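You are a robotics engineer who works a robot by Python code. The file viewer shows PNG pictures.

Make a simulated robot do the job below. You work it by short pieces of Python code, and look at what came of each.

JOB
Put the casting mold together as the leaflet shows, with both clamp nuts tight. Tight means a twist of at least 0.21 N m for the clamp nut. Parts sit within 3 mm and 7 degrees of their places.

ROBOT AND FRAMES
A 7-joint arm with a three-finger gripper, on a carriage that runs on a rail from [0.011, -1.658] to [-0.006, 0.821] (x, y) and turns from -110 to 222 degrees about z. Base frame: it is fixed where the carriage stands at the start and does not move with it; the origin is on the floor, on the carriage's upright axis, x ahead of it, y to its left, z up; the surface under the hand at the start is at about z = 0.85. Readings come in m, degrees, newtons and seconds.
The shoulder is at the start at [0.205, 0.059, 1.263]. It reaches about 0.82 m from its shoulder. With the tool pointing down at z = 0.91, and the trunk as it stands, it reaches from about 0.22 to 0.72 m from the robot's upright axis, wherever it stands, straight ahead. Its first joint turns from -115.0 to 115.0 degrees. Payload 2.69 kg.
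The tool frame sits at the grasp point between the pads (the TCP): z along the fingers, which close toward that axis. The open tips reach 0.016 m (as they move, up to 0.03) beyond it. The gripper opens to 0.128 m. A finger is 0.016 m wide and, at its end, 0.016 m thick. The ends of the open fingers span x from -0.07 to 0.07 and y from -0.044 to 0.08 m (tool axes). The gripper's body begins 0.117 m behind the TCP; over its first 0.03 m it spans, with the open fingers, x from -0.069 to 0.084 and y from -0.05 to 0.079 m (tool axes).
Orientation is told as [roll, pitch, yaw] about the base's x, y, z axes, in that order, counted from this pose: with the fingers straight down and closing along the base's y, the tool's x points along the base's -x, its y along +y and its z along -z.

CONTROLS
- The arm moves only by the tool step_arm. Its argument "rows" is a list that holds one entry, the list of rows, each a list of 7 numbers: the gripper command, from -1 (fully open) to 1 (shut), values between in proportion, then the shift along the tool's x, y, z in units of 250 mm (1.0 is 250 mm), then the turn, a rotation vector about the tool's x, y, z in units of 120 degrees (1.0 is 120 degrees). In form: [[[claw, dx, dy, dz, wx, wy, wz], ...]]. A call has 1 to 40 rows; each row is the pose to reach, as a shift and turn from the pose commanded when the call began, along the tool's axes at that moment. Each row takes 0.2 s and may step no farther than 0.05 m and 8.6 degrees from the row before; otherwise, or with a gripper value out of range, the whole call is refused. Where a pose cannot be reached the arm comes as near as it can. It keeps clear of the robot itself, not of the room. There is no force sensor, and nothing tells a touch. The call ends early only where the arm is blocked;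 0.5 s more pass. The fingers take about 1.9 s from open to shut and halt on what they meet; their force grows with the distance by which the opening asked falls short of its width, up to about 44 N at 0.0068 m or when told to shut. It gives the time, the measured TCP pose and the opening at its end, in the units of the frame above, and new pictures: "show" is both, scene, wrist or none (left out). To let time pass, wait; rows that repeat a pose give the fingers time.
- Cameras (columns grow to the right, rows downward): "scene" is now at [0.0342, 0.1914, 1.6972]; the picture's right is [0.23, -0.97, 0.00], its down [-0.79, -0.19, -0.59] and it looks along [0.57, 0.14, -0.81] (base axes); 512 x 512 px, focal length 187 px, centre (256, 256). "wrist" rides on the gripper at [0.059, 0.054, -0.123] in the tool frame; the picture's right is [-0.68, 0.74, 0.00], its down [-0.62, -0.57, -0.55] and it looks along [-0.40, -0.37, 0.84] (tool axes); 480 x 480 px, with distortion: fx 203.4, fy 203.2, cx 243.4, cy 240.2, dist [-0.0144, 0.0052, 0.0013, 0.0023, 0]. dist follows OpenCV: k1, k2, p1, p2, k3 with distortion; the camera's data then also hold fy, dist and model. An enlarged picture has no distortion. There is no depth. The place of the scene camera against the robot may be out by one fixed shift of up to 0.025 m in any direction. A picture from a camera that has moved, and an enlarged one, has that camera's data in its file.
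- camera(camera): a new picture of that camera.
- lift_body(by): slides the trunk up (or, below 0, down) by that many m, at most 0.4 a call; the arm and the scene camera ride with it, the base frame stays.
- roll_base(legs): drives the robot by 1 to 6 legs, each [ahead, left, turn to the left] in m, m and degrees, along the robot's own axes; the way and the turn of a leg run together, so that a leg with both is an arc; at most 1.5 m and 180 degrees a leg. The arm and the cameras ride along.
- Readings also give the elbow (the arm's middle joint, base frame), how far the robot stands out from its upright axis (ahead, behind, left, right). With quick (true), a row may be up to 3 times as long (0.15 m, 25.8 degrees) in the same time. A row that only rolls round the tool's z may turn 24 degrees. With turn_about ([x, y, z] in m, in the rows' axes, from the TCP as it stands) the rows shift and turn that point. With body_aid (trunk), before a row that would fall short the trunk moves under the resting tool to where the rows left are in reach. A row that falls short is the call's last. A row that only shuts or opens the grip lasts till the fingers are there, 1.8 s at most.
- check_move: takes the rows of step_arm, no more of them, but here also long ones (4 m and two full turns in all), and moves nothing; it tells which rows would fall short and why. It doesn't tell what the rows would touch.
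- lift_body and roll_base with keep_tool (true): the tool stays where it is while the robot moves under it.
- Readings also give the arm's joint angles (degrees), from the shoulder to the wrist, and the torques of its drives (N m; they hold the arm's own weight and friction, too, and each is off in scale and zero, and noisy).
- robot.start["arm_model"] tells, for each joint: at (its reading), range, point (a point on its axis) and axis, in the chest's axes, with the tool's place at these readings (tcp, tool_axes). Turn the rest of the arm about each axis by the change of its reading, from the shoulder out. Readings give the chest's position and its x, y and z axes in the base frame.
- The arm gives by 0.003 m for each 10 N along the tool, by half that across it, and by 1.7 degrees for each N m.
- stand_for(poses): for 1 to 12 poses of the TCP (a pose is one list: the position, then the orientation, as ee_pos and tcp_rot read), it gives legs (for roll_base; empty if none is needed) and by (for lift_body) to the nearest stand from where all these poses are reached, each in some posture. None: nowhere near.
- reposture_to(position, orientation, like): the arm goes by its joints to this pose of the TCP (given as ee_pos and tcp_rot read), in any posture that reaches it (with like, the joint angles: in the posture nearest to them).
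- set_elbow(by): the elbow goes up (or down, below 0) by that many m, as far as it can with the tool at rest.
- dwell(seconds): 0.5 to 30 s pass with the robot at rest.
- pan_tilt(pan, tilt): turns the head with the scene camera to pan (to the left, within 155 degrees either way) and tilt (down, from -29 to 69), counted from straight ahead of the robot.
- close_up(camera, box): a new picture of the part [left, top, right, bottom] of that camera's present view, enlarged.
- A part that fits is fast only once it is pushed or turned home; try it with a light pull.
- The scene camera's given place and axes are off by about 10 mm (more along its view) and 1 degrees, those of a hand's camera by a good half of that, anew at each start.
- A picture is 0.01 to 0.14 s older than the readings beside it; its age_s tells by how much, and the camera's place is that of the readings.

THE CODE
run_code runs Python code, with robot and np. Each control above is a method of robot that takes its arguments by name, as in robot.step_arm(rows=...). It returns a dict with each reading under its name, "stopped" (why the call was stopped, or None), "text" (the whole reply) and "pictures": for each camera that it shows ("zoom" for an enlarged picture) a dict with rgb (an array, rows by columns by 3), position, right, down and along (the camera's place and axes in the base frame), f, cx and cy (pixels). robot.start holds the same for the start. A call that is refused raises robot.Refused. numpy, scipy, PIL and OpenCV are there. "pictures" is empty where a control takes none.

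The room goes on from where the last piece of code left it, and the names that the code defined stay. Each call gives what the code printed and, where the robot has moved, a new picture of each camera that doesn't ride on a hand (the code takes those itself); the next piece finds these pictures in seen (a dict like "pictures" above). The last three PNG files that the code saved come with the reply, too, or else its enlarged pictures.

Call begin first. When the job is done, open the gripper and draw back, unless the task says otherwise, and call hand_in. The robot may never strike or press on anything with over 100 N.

Request:
begin()

```text
The code runs in /workdir/runs/start0.
t: 0.0
ee_pos: [0.5656, 0.1769, 1.1942]
tcp_rot: [0.0, 0.0, 0.0]
finger_gap: 0.128
joint angles: [-22.2, 4.2, 24.2, 88.6, -22.6, 79.5, -4.5]
joint torques: [-0.15, -0.56, -13.09, -5.89, 0.12, 0.1, -0.1]
elbow: [0.3463, 0.1056, 1.5327]
trunk travel left (down, up): [-0.9, 0.09]
robot x, y, heading: [0.0014, 0.0022, 0.1]
stands out: [0.645, 0.219, 1.032, 1.869]
chest position: [0.0005, -0.0009, 1.2826]
chest axes: [[1.0, 0.0, 0.0], [0.0, 1.0, 0.0], [0.0, 0.0, 1.0]]
head pan, tilt: [13.5, 53.9]
at 0 s; pictures: scene
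```

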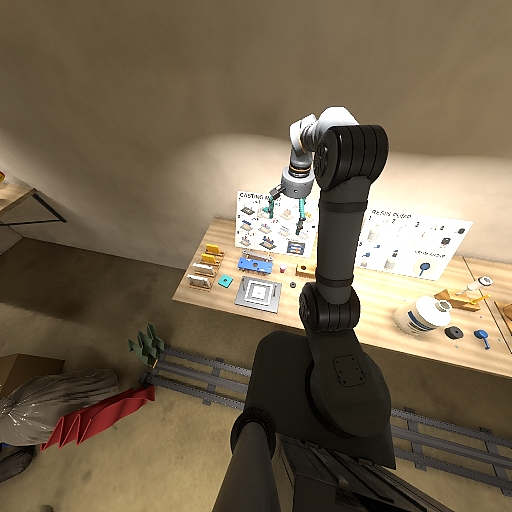

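```python
from PIL import Image
print(robot.start.keys())
print(robot.start['arm_model'])
r=robot.close_up(camera='scene', box=[230,180,320,270])
Image.fromarray(r['pictures']['zoom']['rgb']).save('a.png')
print({k:v for k,v in r['pictures']['zoom'].items() if k!='rgb'}, r['pictures']['zoom']['rgb'].shape)
r=robot.close_up(camera='scene', box=[180,220,320,330])
Image.fromarray(r['pictures']['zoom']['rgb']).save('b.png')
r=robot.camera(camera='wrist')
Image.fromarray(r['pictures']['wrist']['rgb']).save('c.png')
print({k:v for k,v in r['pictures']['wrist'].items() if k!='rgb'})
```

```text
dict_keys(['stopped', 'text', 't', 'ee_pos', 'tcp_rot', 'finger_gap', 'joint angles', 'joint torques', 'elbow', 'trunk travel left (down, up)', 'robot x, y, heading', 'stands out', 'chest position', 'chest axes', 'head pan, tilt', 'pictures', 'arm_model'])
{'at': [-22.25, 4.19, 24.18, 88.6, -22.57, 79.47, -4.52], 'range': [[-112.0, 112.0], [-135.0, 135.0], [-18.0, 155.0], [2.0, 147.0], [-164.0, 164.0], [-164.0, 164.0], [-172.0, 172.0]], 'point': [[0.06, 0.0, -0.1], [0.2053, 0.0594, -0.02], [0.2053, 0.0594, 0.0], [0.3476, 0.1058, 0.2476], [0.4259, 0.1314, 0.2511], [0.5649, 0.1767, 0.1898], [0.5649, 0.1767, 0.1198]], 'axis': [[0.0, 0.0, -1.0], [0.0, 0.0, -1.0], [-0.31, 0.9507, 0.0], [-0.31, 0.9507, 0.0], [0.8766, 0.2858, -0.3871], [0.0683, 0.8633, -0.5001], [0.0, 0.0001, -1.0]], 'slides': [False, False, False, False, False, False, False], 'tcp': [0.5649, 0.1767, -0.0902], 'tool_axes': [[-1.0, -0.0001, 0.0], [-0.0001, 1.0, 0.0001], [0.0, 0.0001, -1.0]]}
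{'position': array([0.0342, 0.1914, 1.6972]), 'right': array([ 0.2342, -0.9722,  0.    ]), 'down': array([-0.7852, -0.1891, -0.5897]), 'along': array([ 0.5733,  0.1381, -0.8076]), 'f': 1062.3, 'cx': 147.9, 'cy': 432.4, 'age_s': 0.021} (512, 512, 3)
{'position': array([0.5063, 0.2315, 1.3159]), 'right': array([ 0.6772,  0.7358, -0.0008]), 'down': array([ 0.6155, -0.5658,  0.5487]), 'along': array([ 0.4033, -0.3721, -0.836 ]), 'f': 203.4, 'cx': 243.4, 'cy': 240.2, 'fy': 203.2, 'dist': array([-0.0144,  0.0052,  0.0013,  0.0023,  0.    ]), 'model': 'radial', 'age_s': 0.046}
at 0 s; pictures: a.png, b.png, c.png
```

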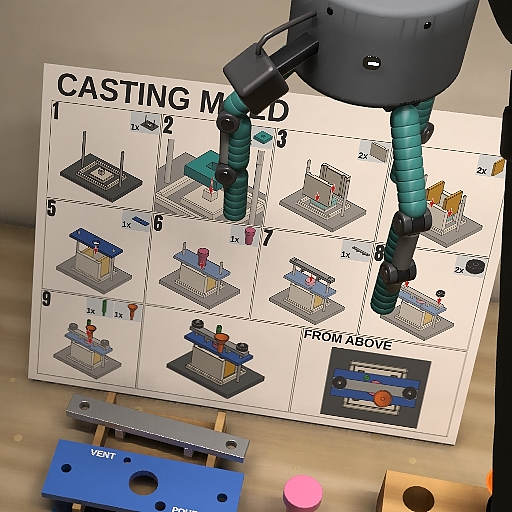

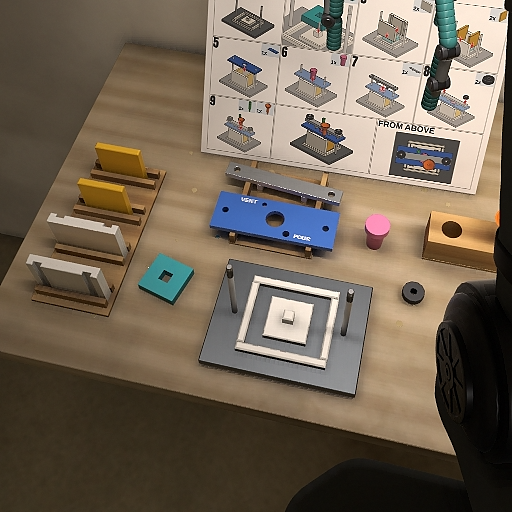

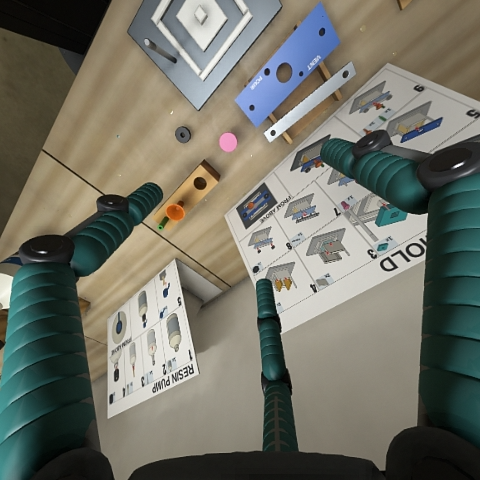

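```python
import time, cv2, os, json, pickle
from scipy.spatial.transform import Rotation as Rot
np.set_printoptions(precision=4, suppress=True, linewidth=160)
R0=np.diag([-1.,1,-1])
def rpy2R(rpy): return Rot.from_euler('xyz',rpy,degrees=True).as_matrix()@R0
def R2rpy(R): return Rot.from_matrix(R@R0.T).as_euler('xyz',degrees=True)
print(robot.start['text'])
r=robot.check_move(rows=[[[-1,0.4,-0.8,0,0,0,0]]])
print(r['text'])
```

```text
t: 0.0
ee_pos: [0.5656, 0.1769, 1.1942]
tcp_rot: [0.0, 0.0, 0.0]
finger_gap: 0.128
joint angles: [-22.2, 4.2, 24.2, 88.6, -22.6, 79.5, -4.5]
joint torques: [-0.15, -0.56, -13.09, -5.89, 0.12, 0.1, -0.1]
elbow: [0.3463, 0.1056, 1.5327]
trunk travel left (down, up): [-0.9, 0.09]
robot x, y, heading: [0.0014, 0.0022, 0.1]
stands out: [0.645, 0.219, 1.032, 1.869]
chest position: [0.0005, -0.0009, 1.2826]
chest axes: [[1.0, 0.0, 0.0], [0.0, 1.0, 0.0], [0.0, 0.0, 1.0]]
head pan, tilt: [13.5, 53.9]
every row is in reach
at 0 s; pictures: scene
```

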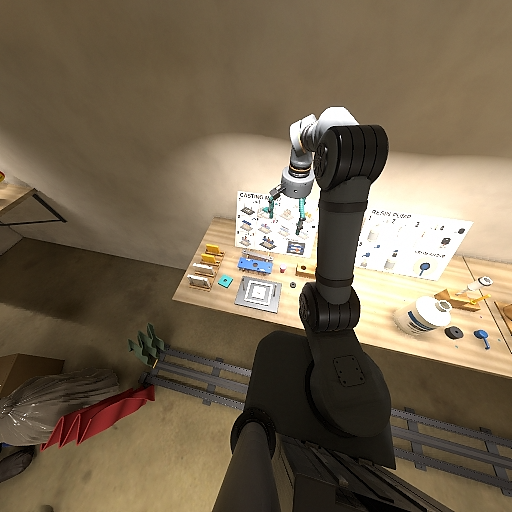

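```python
class S: pass
st=S(); st.r=robot.start; st.g=-1.0
def upd(r):
    st.r=r; return r
def pose():
    return np.array(st.r['ee_pos'],float), rpy2R(st.r['tcp_rot'])
def brief(r=None):
    r=r or st.r
    print('t',r['t'],'pos',r['ee_pos'],'rot',r['tcp_rot'],'gap',r['finger_gap'],'stopped',r['stopped'])
    print('   q',r['joint angles'],'tq',r['joint torques'],'elbow',r['elbow'])
def mkrows(dp_tool, rv_tool, g, step=0.03, astep=7.0, nmin=1, g0=None):
    n=int(max(np.ceil(np.linalg.norm(dp_tool)/step-1e-9), np.ceil(np.degrees(np.linalg.norm(rv_tool))/astep-1e-9), nmin))
    rows=[]
    for i in range(1,n+1):
        f=i/n
        rows.append([float(g)]+list(map(float,dp_tool*f/0.25))+list(map(float,np.degrees(rv_tool)*f/120)))
    return rows
def step(rows, show=None, **kw):
    if show: kw['show']=show
    r=upd(robot.step_arm(rows=[rows], **kw))
    st.g=rows[-1][0]
    if r['stopped']: print('STOPPED:', r['stopped'])
    return r
def move(p=None, R=None, g=None, step_=0.03, astep=7.0, show=None, check=True, **kw):
    p0,Ra=pose()
    if p is None: p=p0
    if R is None: R=Ra
    if g is None: g=st.g
    dp=Ra.T@(np.array(p,float)-p0); rv=Rot.from_matrix(Ra.T@R).as_rotvec()
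    rows=mkrows(dp,rv,g,step_,astep)
    if len(rows)>40:
        k=int(np.ceil(len(rows)/40))
        move(p0+(np.array(p)-p0)/k, Ra@Rot.from_rotvec(rv/k).as_matrix(), g, step_, astep, check=check, **kw)
        if st.r['stopped']: return st.r
        return move(p,R,g,step_,astep,show,check,**kw)
    if check:
        c=robot.check_move(rows=[rows])
        if 'every row is in reach' not in c['text']:
            print(c['text'].split('head pan')[-1]); raise RuntimeError('not in reach')
    return step(rows,show,**kw)
def save(pic,name):
    Image.fromarray(pic['rgb'] if isinstance(pic,dict) else pic).save(name)
def zoom(cam,box,name=None):
    r=robot.close_up(camera=cam,box=[float(b) for b in box]); z=r['pictures']['zoom']
    if name: save(z,name)
    return z
def cam(c,name=None):
    r=robot.camera(camera=c); z=r['pictures'][c]
    if name: save(z,name)
    return z
move([0.48,-0.05,1.20]); brief()
print(st.r['text'])
z=zoom('scene',[232,185,317,270],'a.png')
z=zoom('scene',[265,235,350,320],'b.png')
```

```text
t 2.5 pos [0.4788, -0.0506, 1.1996] rot [0.0, 0.0, 0.0] gap 0.128 stopped None
   q [-0.4, 11.7, 2.8, 118.1, -19.0, 69.4, -30.4] tq [-0.13, -0.19, -7.83, -5.85, 0.05, 0.2, -0.06] elbow [0.2669, -0.006, 1.5658]
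t: 2.5
ee_pos: [0.4788, -0.0506, 1.1996]
tcp_rot: [0.0, 0.0, 0.0]
finger_gap: 0.128
joint angles: [-0.4, 11.7, 2.8, 118.1, -19.0, 69.4, -30.4]
joint torques: [-0.13, -0.19, -7.83, -5.85, 0.05, 0.2, -0.06]
elbow: [0.2669, -0.006, 1.5658]
joints allow a turn about the tool's z of: [220.0, -160.0]
trunk travel left (down, up): [-0.9, 0.09]
robot x, y, heading: [0.0014, 0.0022, 0.1]
stands out: [0.56, 0.219, 1.032, 1.869]
chest position: [-0.0001, 0.0003, 1.2831]
chest axes: [[1.0, 0.0001, -0.0002], [-0.0001, 1.0, -0.0005], [0.0002, 0.0005, 1.0]]
head pan, tilt: [13.5, 53.9]
at 2 s; pictures: scene, a.png, b.png
```

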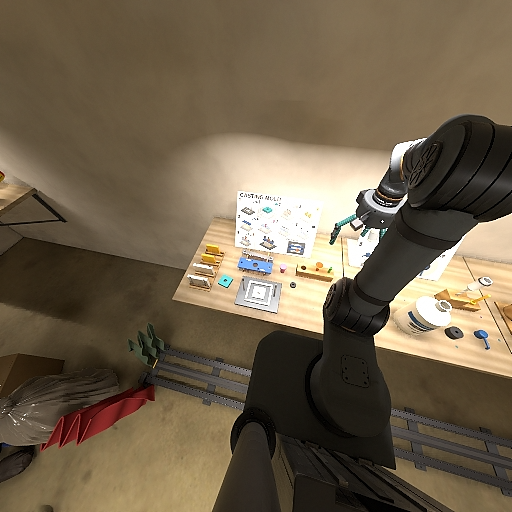

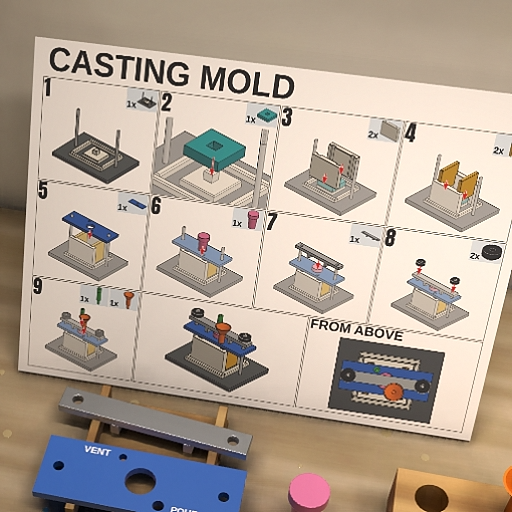

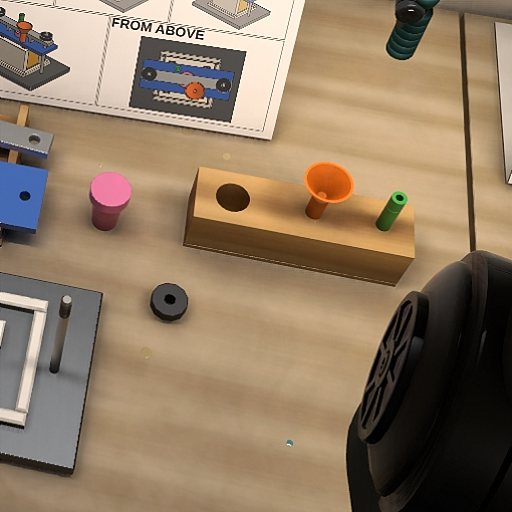

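```python
def ray(pic,u,v):
    if 'dist' in pic and pic.get('dist') is not None and np.any(pic['dist']):
        K=np.array([[pic['f'],0,pic['cx']],[0,pic.get('fy',pic['f']),pic['cy']],[0,0,1]])
        x,y=cv2.undistortPoints(np.array([[[u,v]]],float),K,np.array(pic['dist'],float))[0,0]
    else:
        x=(u-pic['cx'])/pic['f']; y=(v-pic['cy'])/pic.get('fy',pic['f'])
    d=np.array(pic['right'])*x+np.array(pic['down'])*y+np.array(pic['along'])
    return np.array(pic['position'],float), d/np.linalg.norm(d)
def onz(pic,u,v,z=0.85):
    o,d=ray(pic,u,v); return o+d*(z-o[2])/d[2]
sc=cam('scene')
for n,(u,v) in dict(mold=(259,292),teal=(226,281),nut=(293,285),pink=(283,271),leafL=(235,247),leafR=(311,258),white1=(199,284),yel2=(213,252),blue=(256,266),holder=(315,274),edge1=(173,298),edge2=(330,333)).items(): print(n,onz(sc,u,v))
z=zoom('scene',[170,225,255,310],'a.png')
z=zoom('scene',[215,235,300,320],'b.png')
z=zoom('scene',[340,200,512,372],'c.png')
```

```text
mold [0.4256 0.2708 0.85  ]
teal [0.4456 0.4487 0.85  ]
nut [0.5032 0.1127 0.85  ]
pink [0.5733 0.1742 0.85  ]
leafL [0.6699 0.4706 0.85  ]
leafR [0.694  0.0353 0.85  ]
white1 [0.3973 0.576  0.85  ]
yel2 [0.6054 0.5817 0.85  ]
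blue [0.5704 0.3209 0.85  ]
holder [0.5944 0.0082 0.85  ]
edge1 [0.2978 0.6671 0.85  ]
edge2 [ 0.3103 -0.0704  0.85  ]
at 2 s; pictures: a.png, b.png, c.png
```

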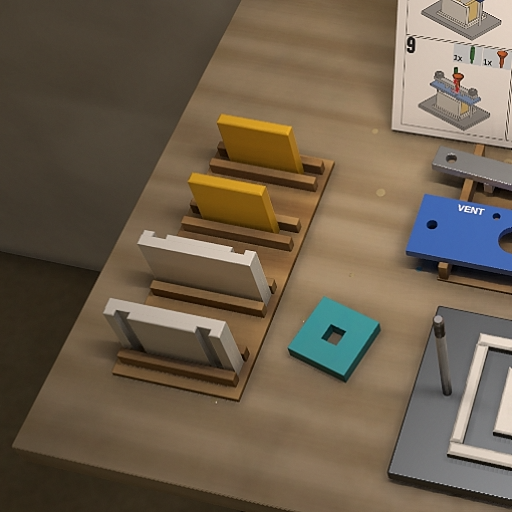

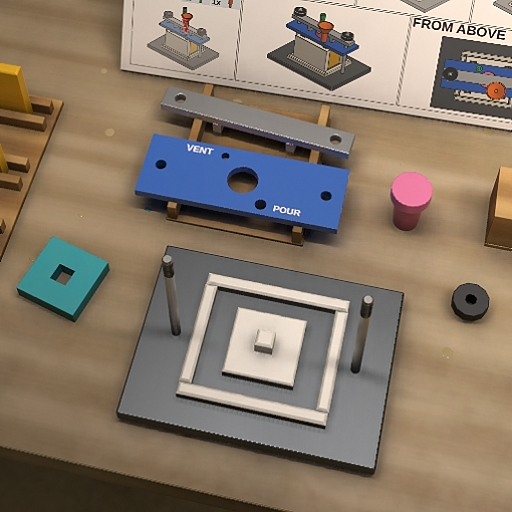

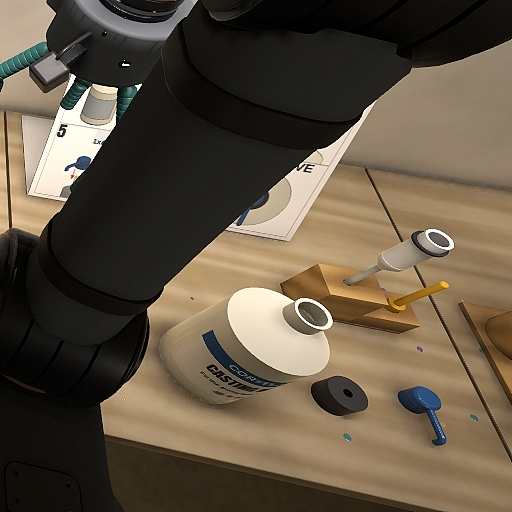

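```python
r=upd(robot.roll_base(legs=[[0,0.22,0]])); print(r['text'])
def Rz(yaw): return rpy2R([0,0,yaw])
move([0.47,0.25,1.12],Rz(43)); brief()
w=cam('wrist','a.png')
```

```text
t: 4.5
ee_pos: [0.4775, 0.1672, 1.1985]
tcp_rot: [0.0, 0.1, -0.4]
finger_gap: 0.128
joint angles: [-0.5, 11.6, 2.8, 118.0, -19.1, 69.5, -30.3]
joint torques: [-0.12, -0.07, -7.88, -5.58, -0.04, 0.15, -0.04]
elbow: [0.2632, 0.2081, 1.5722]
trunk travel left (down, up): [-0.9, 0.09]
robot x, y, heading: [-0.0019, 0.2184, -0.5]
stands out: [0.56, 0.218, 0.814, 2.089]
chest position: [-0.0002, 0.2194, 1.2821]
chest axes: [[1.0, -0.0061, -0.0001], [0.0061, 1.0, -0.0008], [0.0001, 0.0008, 1.0]]
head pan, tilt: [13.5, 53.9]
t 6.5 pos [0.4701, 0.2478, 1.12] rot [-0.4, -0.3, 42.7] gap 0.128 stopped None
   q [-5.3, 1.2, 9.5, 132.2, -11.6, 44.2, -50.4] tq [0.11, -0.45, -8.68, -4.17, 0.2, 0.15, -0.12] elbow [0.296, 0.2392, 1.5615]
at 7 s; pictures: scene, a.png
```

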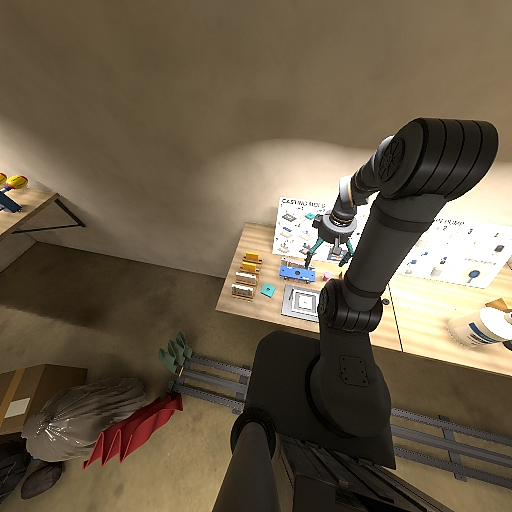

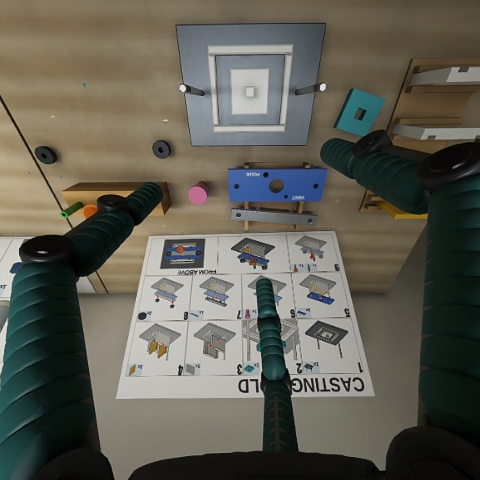

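```python
def zr(box):
    z=zoom('wrist',box); return np.ascontiguousarray(z['rgb'][::-1,::-1])
def grid(ims,nc):
    while len(ims)%nc: ims.append(np.zeros_like(ims[0]))
    return np.vstack([np.hstack(ims[i:i+nc]) for i in range(0,len(ims),nc)])
save(grid([zr([290,300,370,380]),zr([230,300,310,380]),zr([175,305,255,385]),zr([120,305,200,385])],2),'a.png')
save(grid([zr([280,250,360,330]),zr([225,255,305,335]),zr([178,255,258,335]),zr([128,255,208,335])],2),'b.png')
save(grid([zr([275,215,355,295]),zr([215,215,295,295]),zr([143,215,223,295])],2),'c.png')
```

```text
at 7 s; pictures: a.png, b.png, c.png
```

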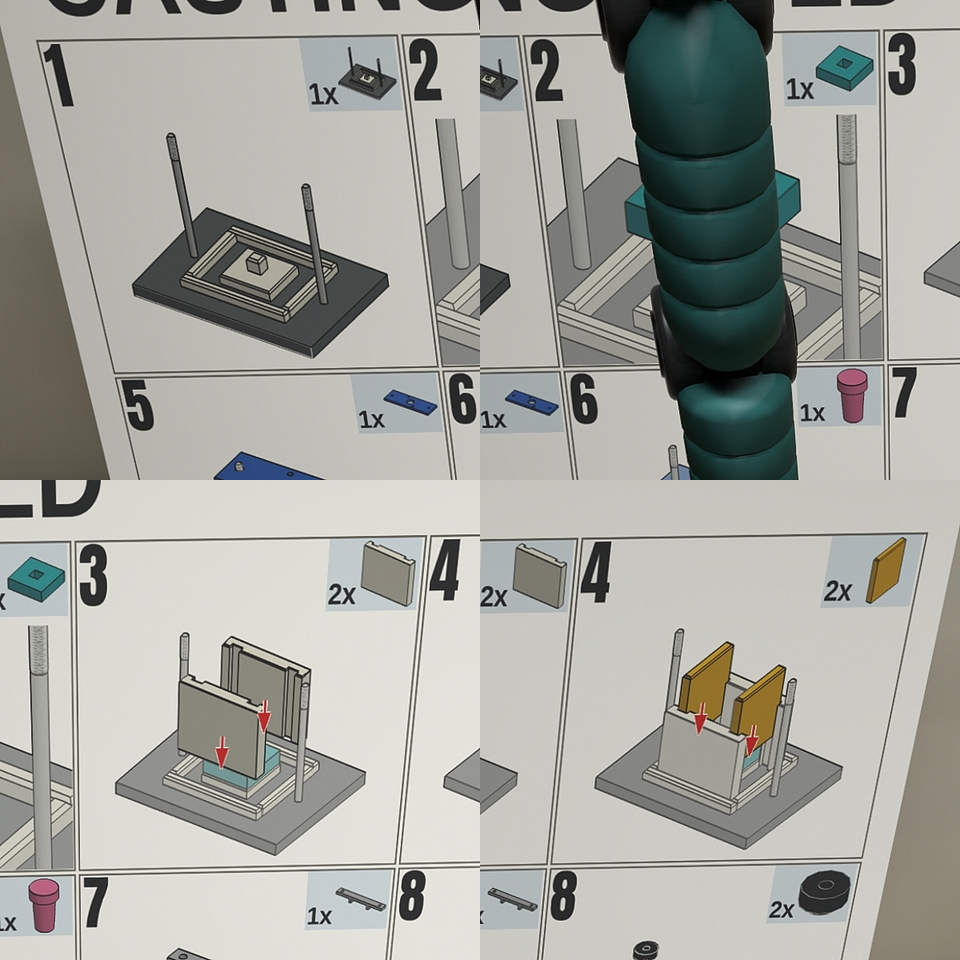

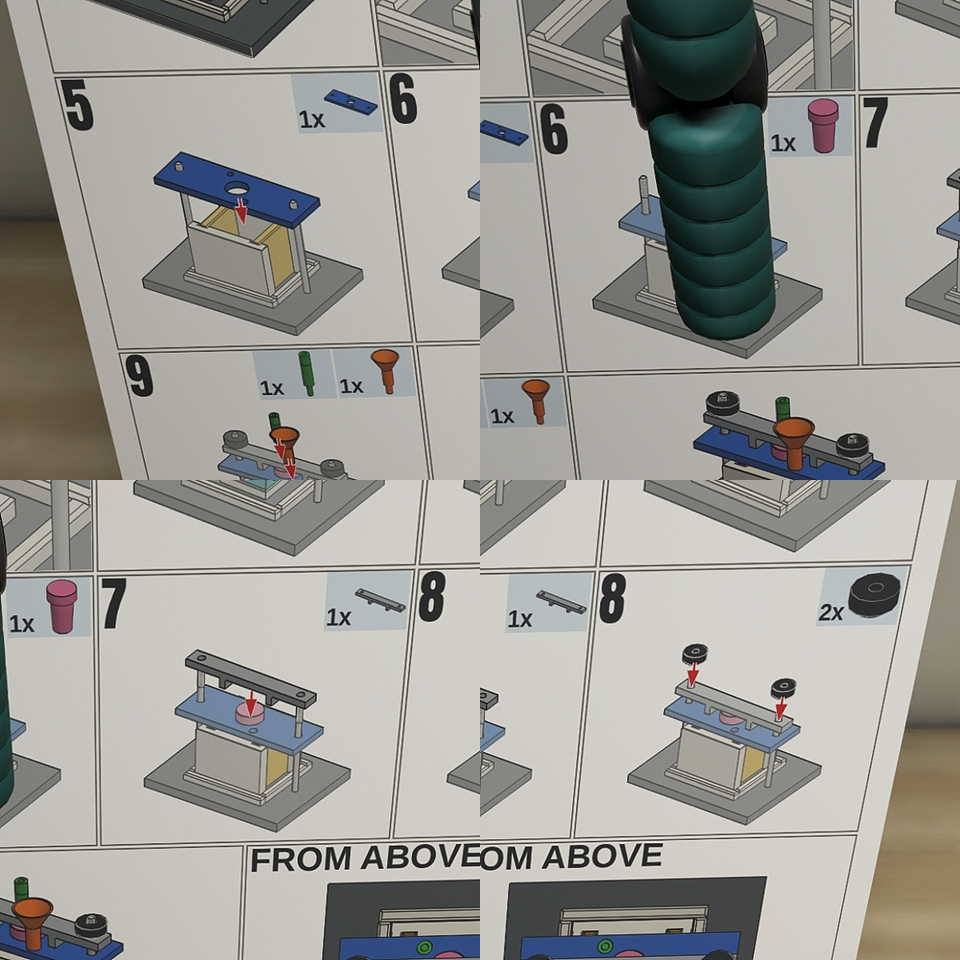

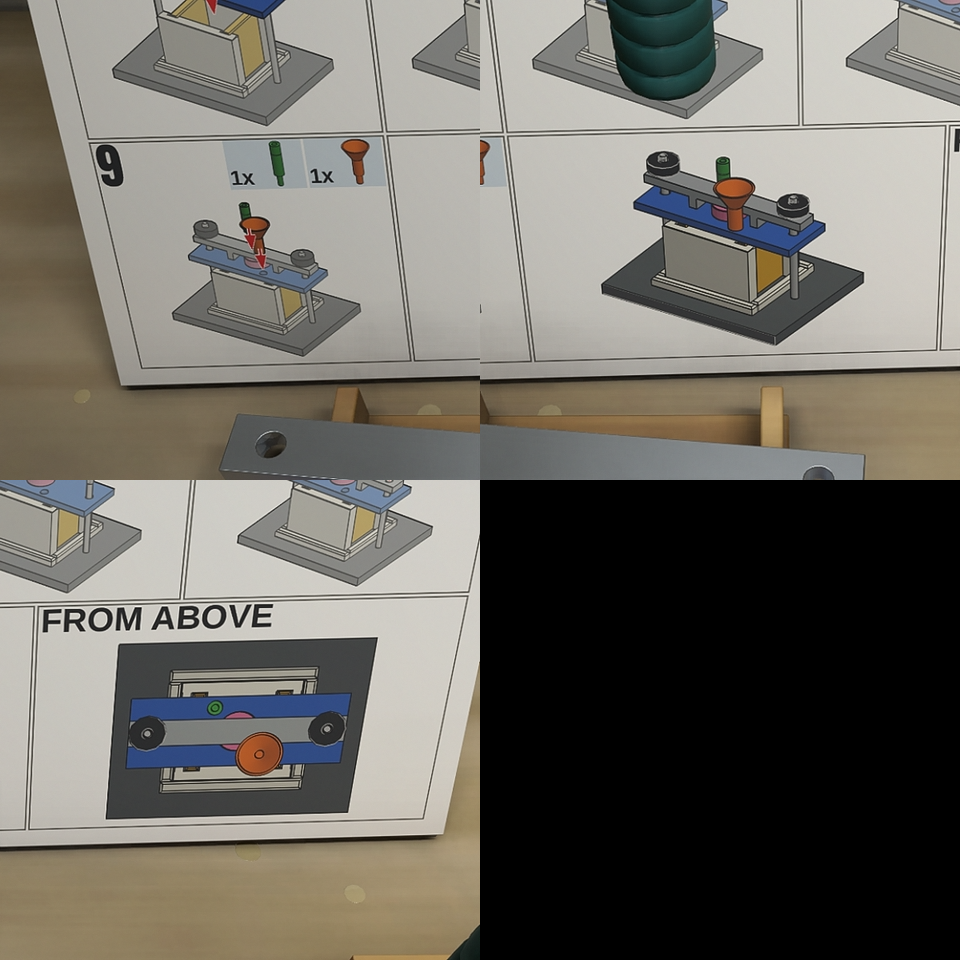

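```python
t0=time.time()
z=zoom('wrist',[170,5,330,165],'a.png'); print(time.time()-t0)
print({k:v for k,v in z.items() if k!='rgb'})
print({k:v for k,v in w.items() if k!='rgb'})
z=zoom('wrist',[220,135,340,255],'b.png')
def relcam(pic,r):
    p=np.array(r['ee_pos']); R=rpy2R(r['tcp_rot'])
    Rc=np.array([pic['right'],pic['down'],pic['along']]).T
    return R.T@(pic['position']-p), R.T@Rc
print(relcam(w,st.r))
r=robot.camera(camera='wrist'); print(r.keys()); print(r['text'])
print(os.cpu_count())
```

```text
0.7144174575805664
{'position': array([0.389 , 0.2501, 1.2431]), 'right': array([-0.0044,  1.    , -0.003 ]), 'down': array([0.8336, 0.0054, 0.5523]), 'along': array([ 0.5523, -0.0001, -0.8336]), 'f': 596.0, 'cx': 222.7, 'cy': 701.2, 'age_s': 0.024}
{'position': array([0.389 , 0.2501, 1.2431]), 'right': array([-0.0044,  1.    , -0.003 ]), 'down': array([0.8336, 0.0054, 0.5523]), 'along': array([ 0.5523, -0.0001, -0.8336]), 'f': 203.4, 'cx': 243.4, 'cy': 240.2, 'fy': 203.2, 'dist': array([-0.0144,  0.0052,  0.0013,  0.0023,  0.    ]), 'model': 'radial', 'age_s': 0.024}
(array([ 0.0574,  0.0558, -0.1238]), array([[-0.6749, -0.6192, -0.4015],
       [ 0.7379, -0.5652, -0.3688],
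       [ 0.0014, -0.5451,  0.8383]]))
dict_keys(['stopped', 'text', 'taken', 'pictures'])
taken
2
at 7 s; pictures: a.png, b.png
```

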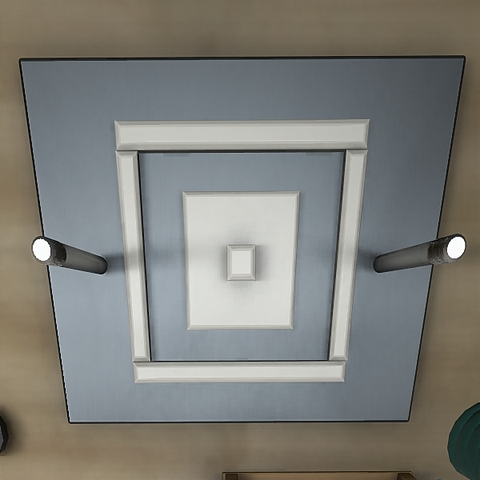

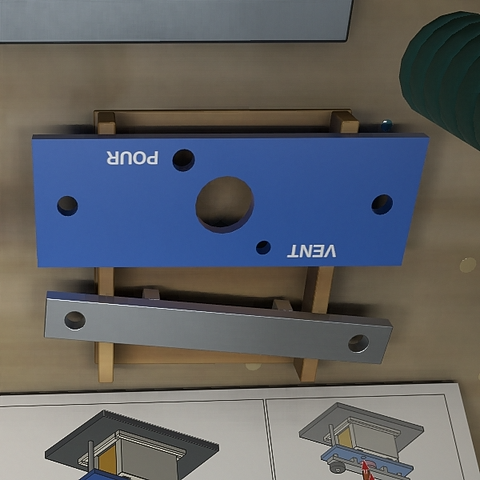

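```python
FW=610.0; NW=1500
def stitch(tiles,f=FW,N=NW,c=None):
    c=c or (N/2,N/2)
    out=np.zeros((N,N,3),np.uint8)
    for z in tiles:
        s=f/z['f']; sy=f/z.get('fy',z['f'])
        # continuous coords: u_c=(u_z-cxz)*s+c ; index = cont-0.5
        M=np.array([[s,0,(0.5-z['cx'])*s+c[0]-0.5],[0,sy,(0.5-z['cy'])*sy+c[1]-0.5]])
        im=cv2.warpAffine(z['rgb'],M,(N,N),flags=cv2.INTER_CUBIC,borderMode=cv2.BORDER_REPLICATE)
        m=np.zeros(z['rgb'].shape[:2],np.uint8); m[1:-1,1:-1]=1
        m=cv2.warpAffine(m,M,(N,N),flags=cv2.INTER_NEAREST)>0
        out[m]=im[m]
    z=tiles[0]
    return dict(rgb=out,f=f,cx=c[0],cy=c[1],position=z['position'],right=z['right'],down=z['down'],along=z['along'])
def wide():
    tiles=[zoom('wrist',[x,y,x+164,y+164]) for y in (0,158,316) for x in (0,158,316)]
    v=stitch(tiles); v['ee']=np.array(st.r['ee_pos']); v['rot']=np.array(st.r['tcp_rot']); v['q']=np.array(st.r['joint angles'])
    return v
views=[]
t0=time.time()
views.append(wide()); print(time.time()-t0)
save(views[0],'a.png')
for p,rpy in [([0.50,0.33,1.10],[0,0,5]),([0.52,0.40,1.07],[0,0,-30]),([0.50,0.15,1.10],[0,0,80]),([0.52,0.10,1.07],[0,0,115])]:
    move(p,rpy2R(rpy)); brief(); views.append(wide()); print(relcam(views[-1],st.r)[0])
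save(views[-1],'b.png')
```

```text
4.745971202850342
t 8.2 pos [0.4993, 0.3306, 1.0984] rot [0.2, 0.3, 5.0] gap 0.128 stopped None
   q [-19.4, 7.6, 19.8, 122.6, -11.0, 44.1, -5.3] tq [0.38, -0.52, -10.78, -4.41, 0.2, 0.1, -0.11] elbow [0.3366, 0.295, 1.5389]
[ 0.0578  0.0549 -0.1238]
t 9.9 pos [0.5199, 0.4017, 1.0723] rot [-0.2, 0.2, -30.0] gap 0.128 stopped None
   q [-30.5, 12.4, 29.6, 112.8, -11.5, 44.0, 36.3] tq [-0.06, -0.25, -12.64, -4.19, 0.23, 0.14, -0.14] elbow [0.3571, 0.3506, 1.5146]
[ 0.0591  0.0542 -0.1219]
t 13.6 pos [0.502, 0.1499, 1.0997] rot [-0.2, -0.1, 80.5] gap 0.128 stopped None
   q [12.4, -5.8, 18.2, 125.0, -10.9, 42.5, -98.5] tq [-0.35, 0.24, -9.9, -4.57, 0.04, 0.18, -0.05] elbow [0.3323, 0.1699, 1.5452]
[ 0.059   0.0547 -0.1235]
t 15.2 pos [0.5191, 0.0981, 1.0704] rot [0.1, 0.2, 115.1] gap 0.128 stopped None
   q [22.0, -11.7, 26.8, 119.2, -10.4, 39.4, -135.7] tq [-0.16, -0.23, -11.89, -4.16, -0.02, 0.27, -0.09] elbow [0.3631, 0.1299, 1.5227]
[ 0.0589  0.0538 -0.1228]
at 15 s; pictures: scene, a.png, b.png
```

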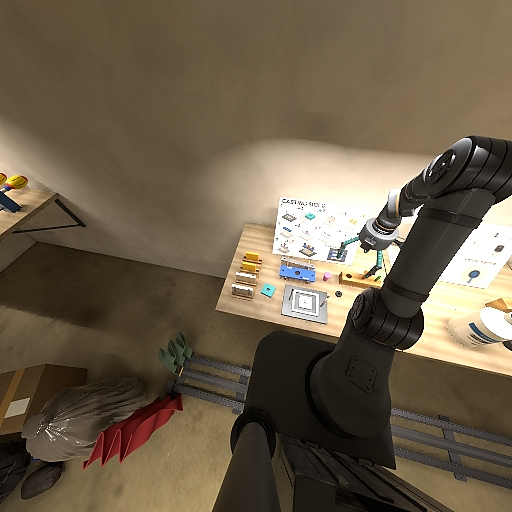

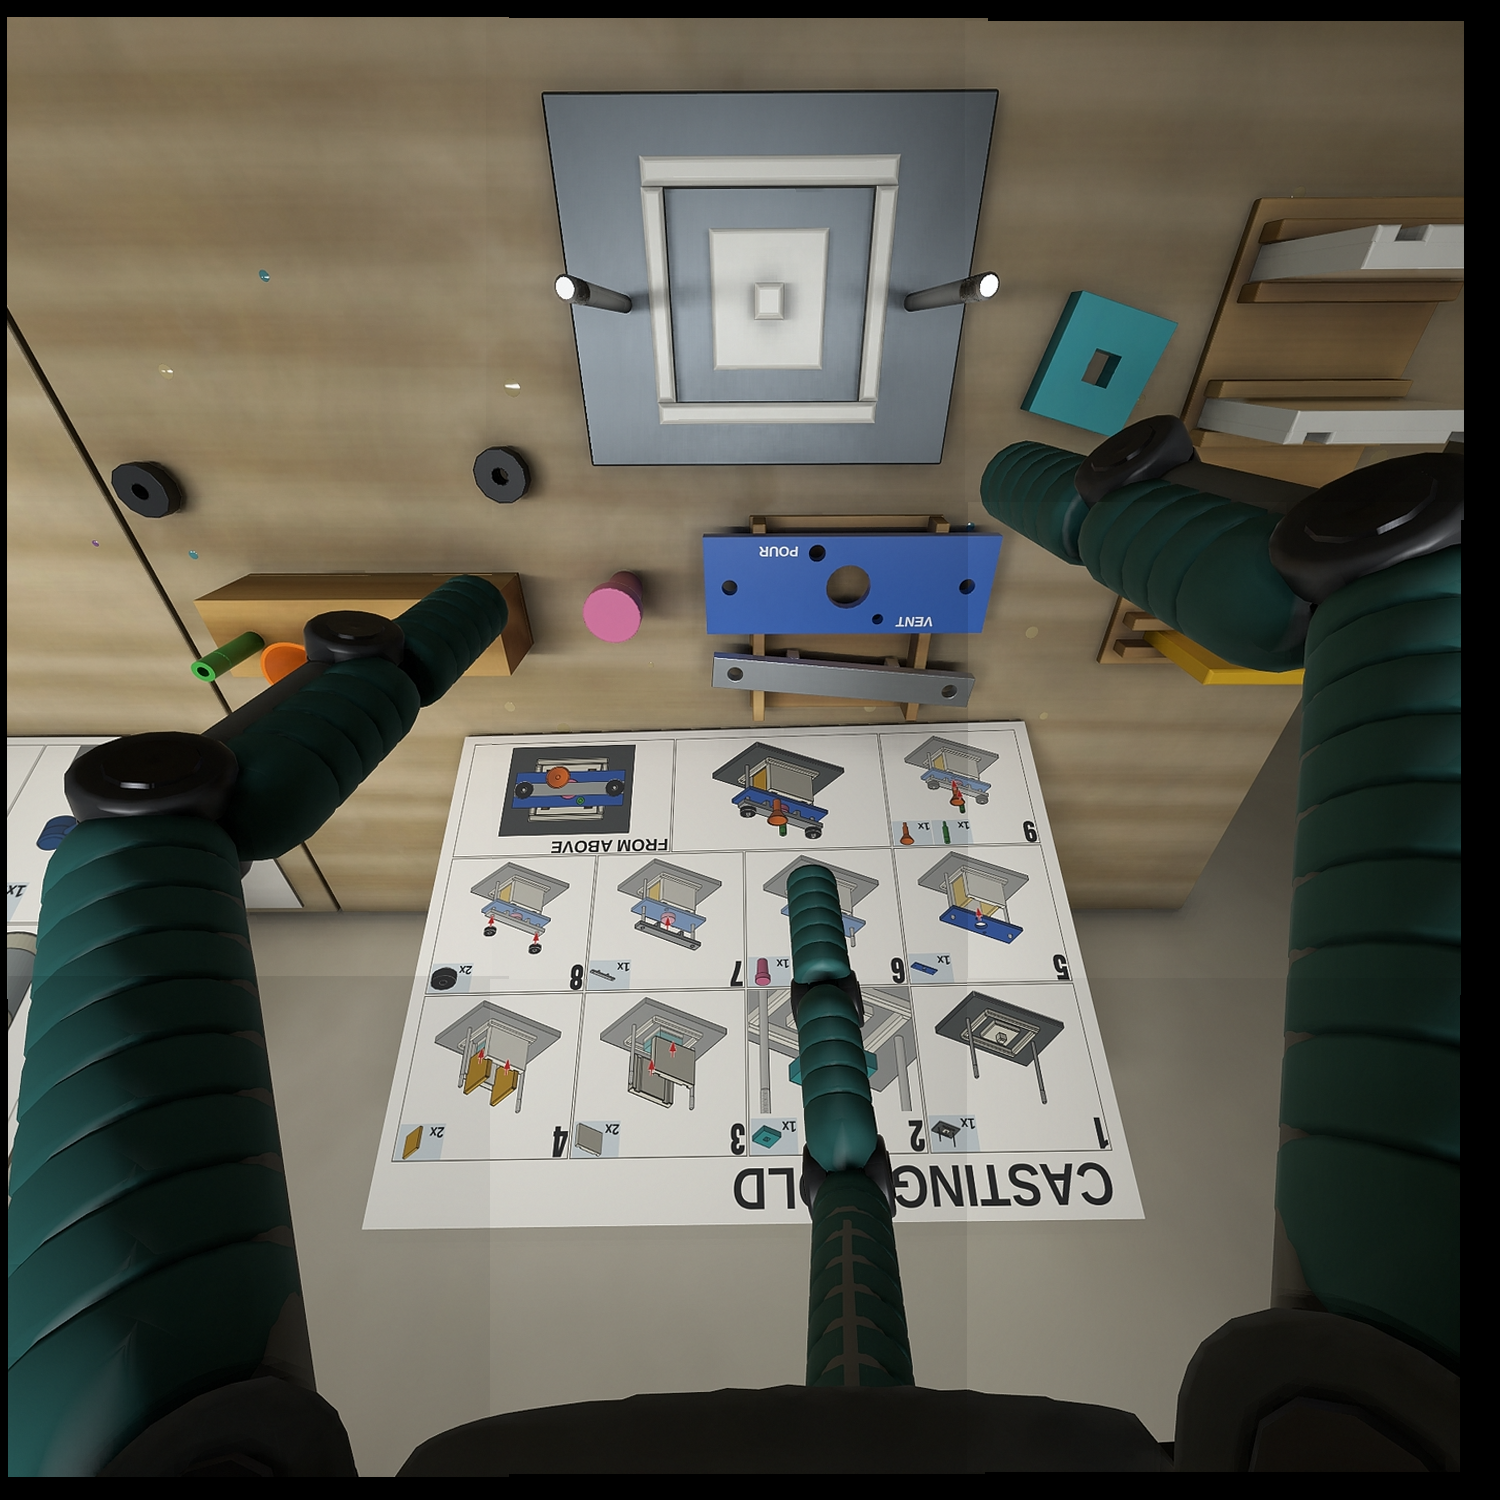

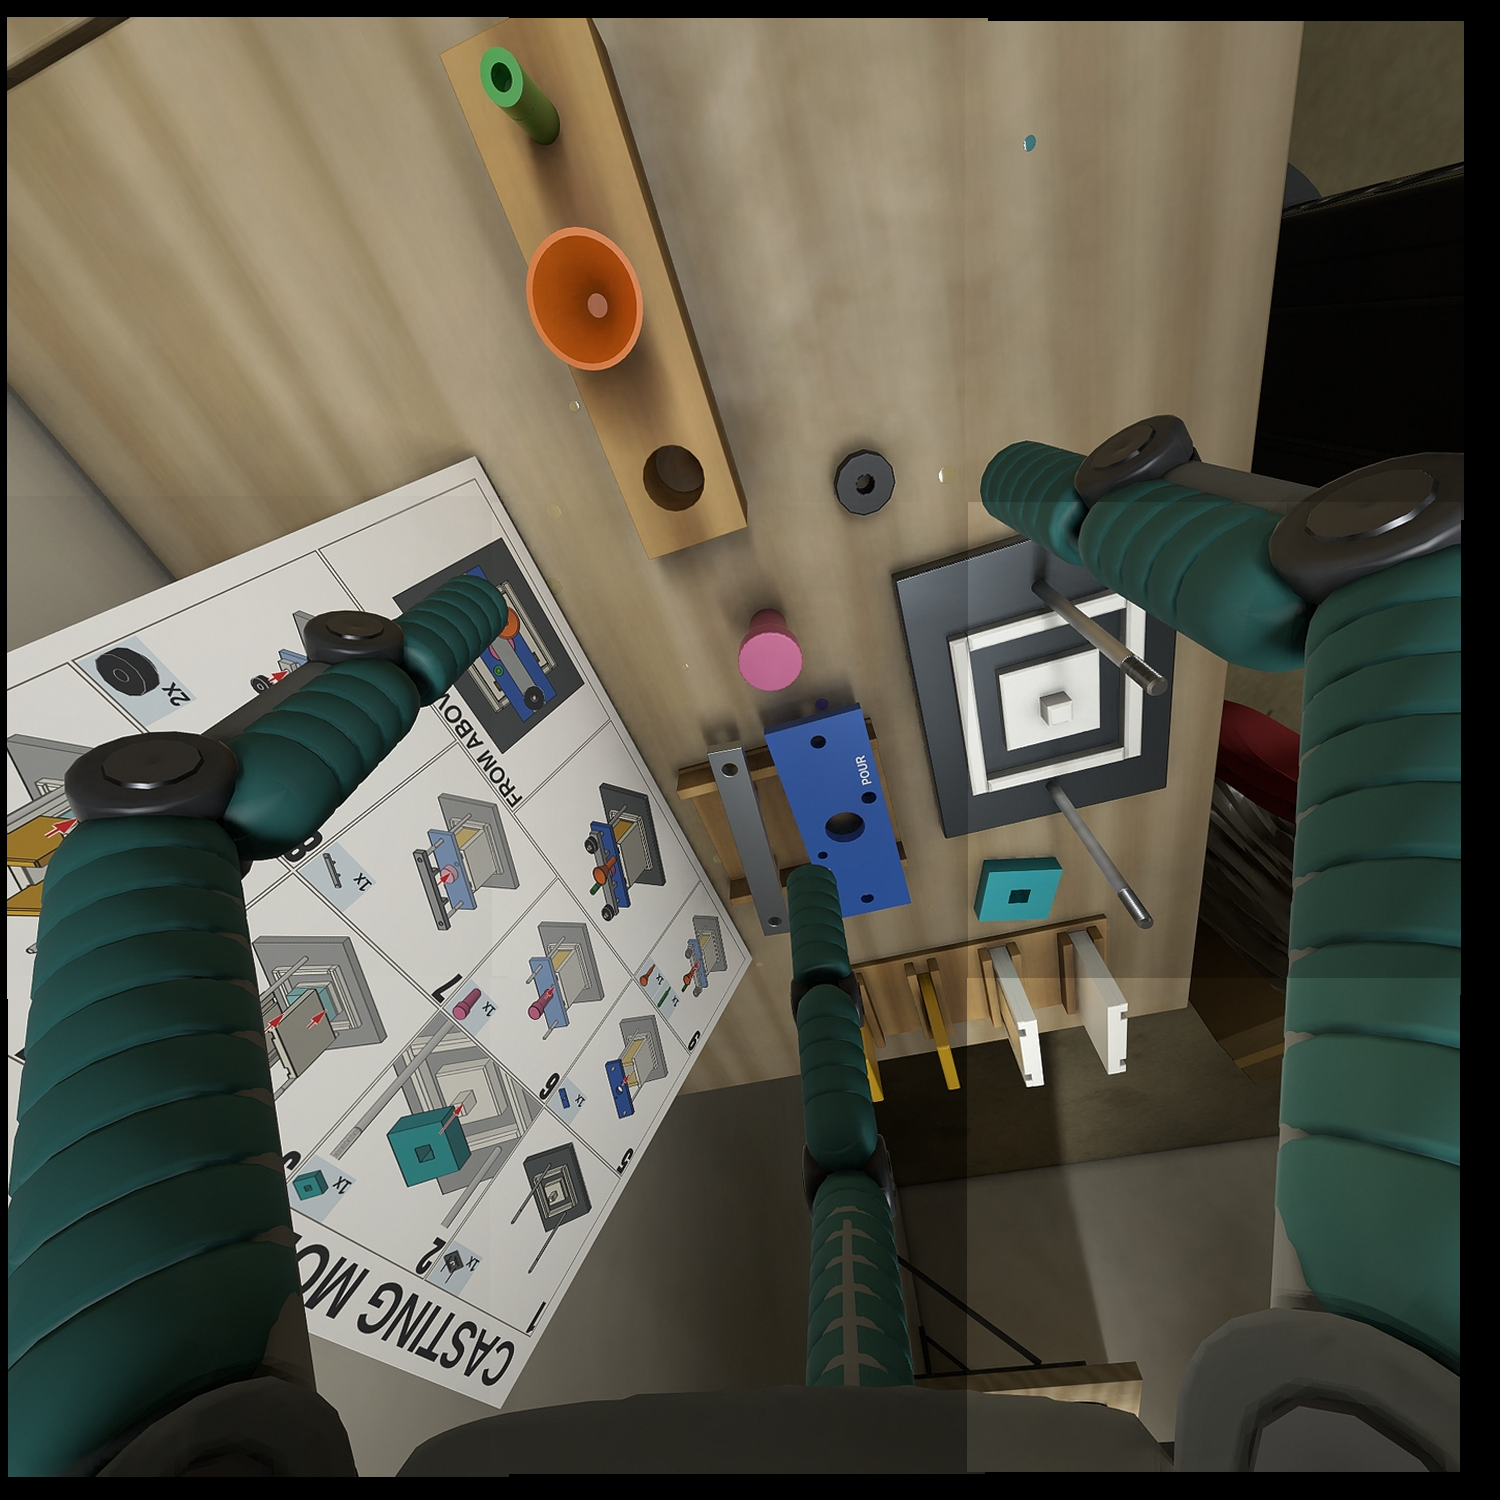

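```python
def tiltR(yaw,tx=0,ty=0): return Rot.from_rotvec(np.radians([tx,ty,0])).as_matrix()@Rz(yaw)
plan=[([0.50,0.12,1.08],(95,-15,0)),([0.52,0.20,1.10],(60,15,0)),([0.50,0.25,1.12],(43,0,-20)),([0.46,0.28,1.08],(30,0,15)),
([0.52,0.35,1.08],(10,-15,-10)),([0.50,0.42,1.10],(-10,15,0)),([0.50,0.33,1.06],(-47,0,0)),([0.50,0.45,1.12],(-20,0,-20))]
for p,a in plan:
    try:
        move(p,tiltR(*a)); views.append(wide()); print(st.r['ee_pos'],st.r['tcp_rot'],relcam(views[-1],st.r)[0])
    except RuntimeError as e: print(e)
```

```text
[0.4997, 0.1201, 1.0784] [0.9, 14.8, 94.7] [ 0.0594  0.053  -0.1238]
[0.5194, 0.2005, 1.1001] [8.1, -12.6, 59.2] [ 0.0577  0.0527 -0.1237]
[0.5001, 0.2484, 1.1204] [-14.1, -14.7, 44.6] [ 0.0568  0.0546 -0.1225]
[0.4587, 0.2803, 1.0811] [7.5, 13.1, 30.8] [ 0.0578  0.0558 -0.1235]
[0.5219, 0.3526, 1.0771] [-16.4, -7.0, 11.1] [ 0.0591  0.0538 -0.1257]
[0.4997, 0.4197, 1.1027] [15.0, 2.3, -9.4] [ 0.0586  0.0549 -0.1226]
[0.4983, 0.3297, 1.0591] [-0.2, 0.1, -47.3] [ 0.0574  0.055  -0.1242]
[0.502, 0.4494, 1.1213] [7.1, -18.8, -21.1] [ 0.06    0.0536 -0.1219]
at 28 s; pictures: scene, 174_zoom.png, 175_zoom.png, 176_zoom.png
```

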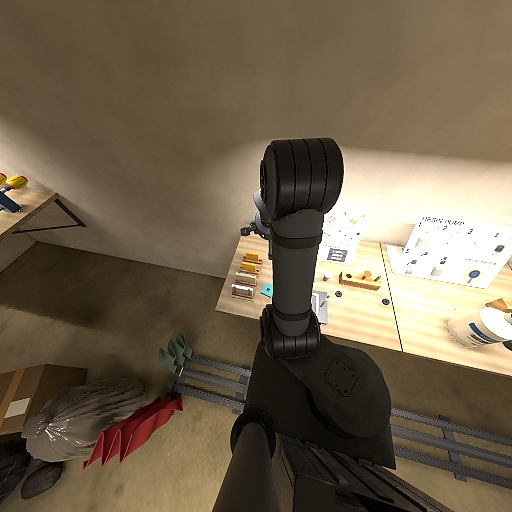

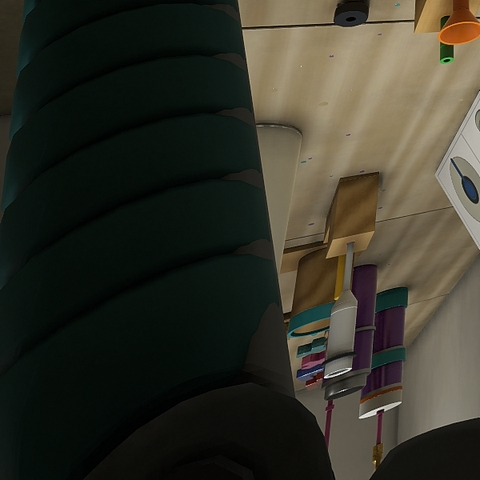

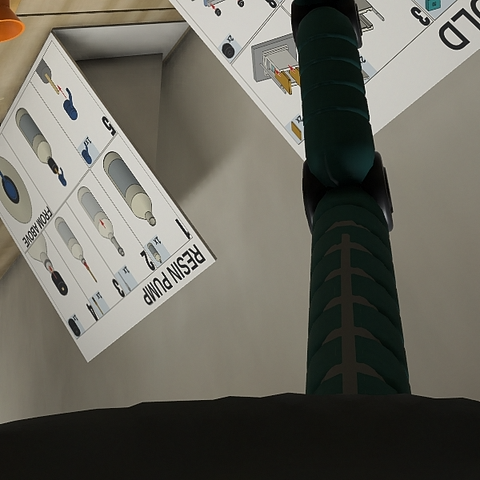

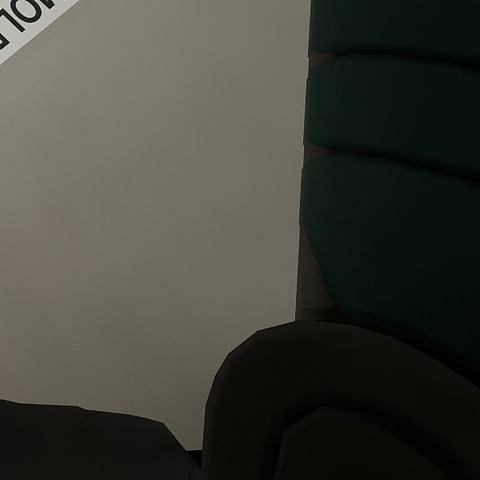

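```python
plan=[([0.50,0.55,1.08],(43,0,0)),([0.50,0.50,1.05],(90,0,0)),([0.48,0.45,1.06],(133,0,0)),([0.48,0.25,1.08],(133,0,0)),([0.50,0.05,1.08],(70,0,-10)),
([0.55,0.0,1.08],(43,0,0)),([0.50,0.27,1.06],(43,0,0))]
for p,a in plan:
    try:
        move(p,tiltR(*a)); views.append(wide()); print(st.r['ee_pos'],st.r['tcp_rot'],relcam(views[-1],st.r)[0])
    except RuntimeError as e: print(e)
pickle.dump(views,open('views.pkl','wb'))
save(grid([cv2.resize(v['rgb'],(300,300),interpolation=cv2.INTER_AREA) for v in views],5),'a.png')
```

```text
[0.4981, 0.5506, 1.0805] [0.0, 0.1, 43.2] [ 0.0604  0.0544 -0.1233]
[0.4984, 0.4988, 1.0492] [-0.1, -0.1, 90.3] [ 0.0568  0.0527 -0.122 ]
[0.4823, 0.45, 1.0605] [0.0, 0.2, 132.8] [ 0.058   0.054  -0.1228]
[0.4805, 0.2505, 1.0782] [0.1, -0.2, 132.8] [ 0.0589  0.0538 -0.1223]
[0.4985, 0.049, 1.0822] [-9.2, -3.2, 70.2] [ 0.0573  0.0552 -0.1224]
[0.5491, 0.0014, 1.0783] [-0.1, -0.2, 43.0] [ 0.0575  0.0556 -0.1227]
[0.4996, 0.2682, 1.0591] [-0.2, -0.3, 43.0] [ 0.0587  0.0553 -0.1242]
at 43 s; pictures: scene, a.png
```

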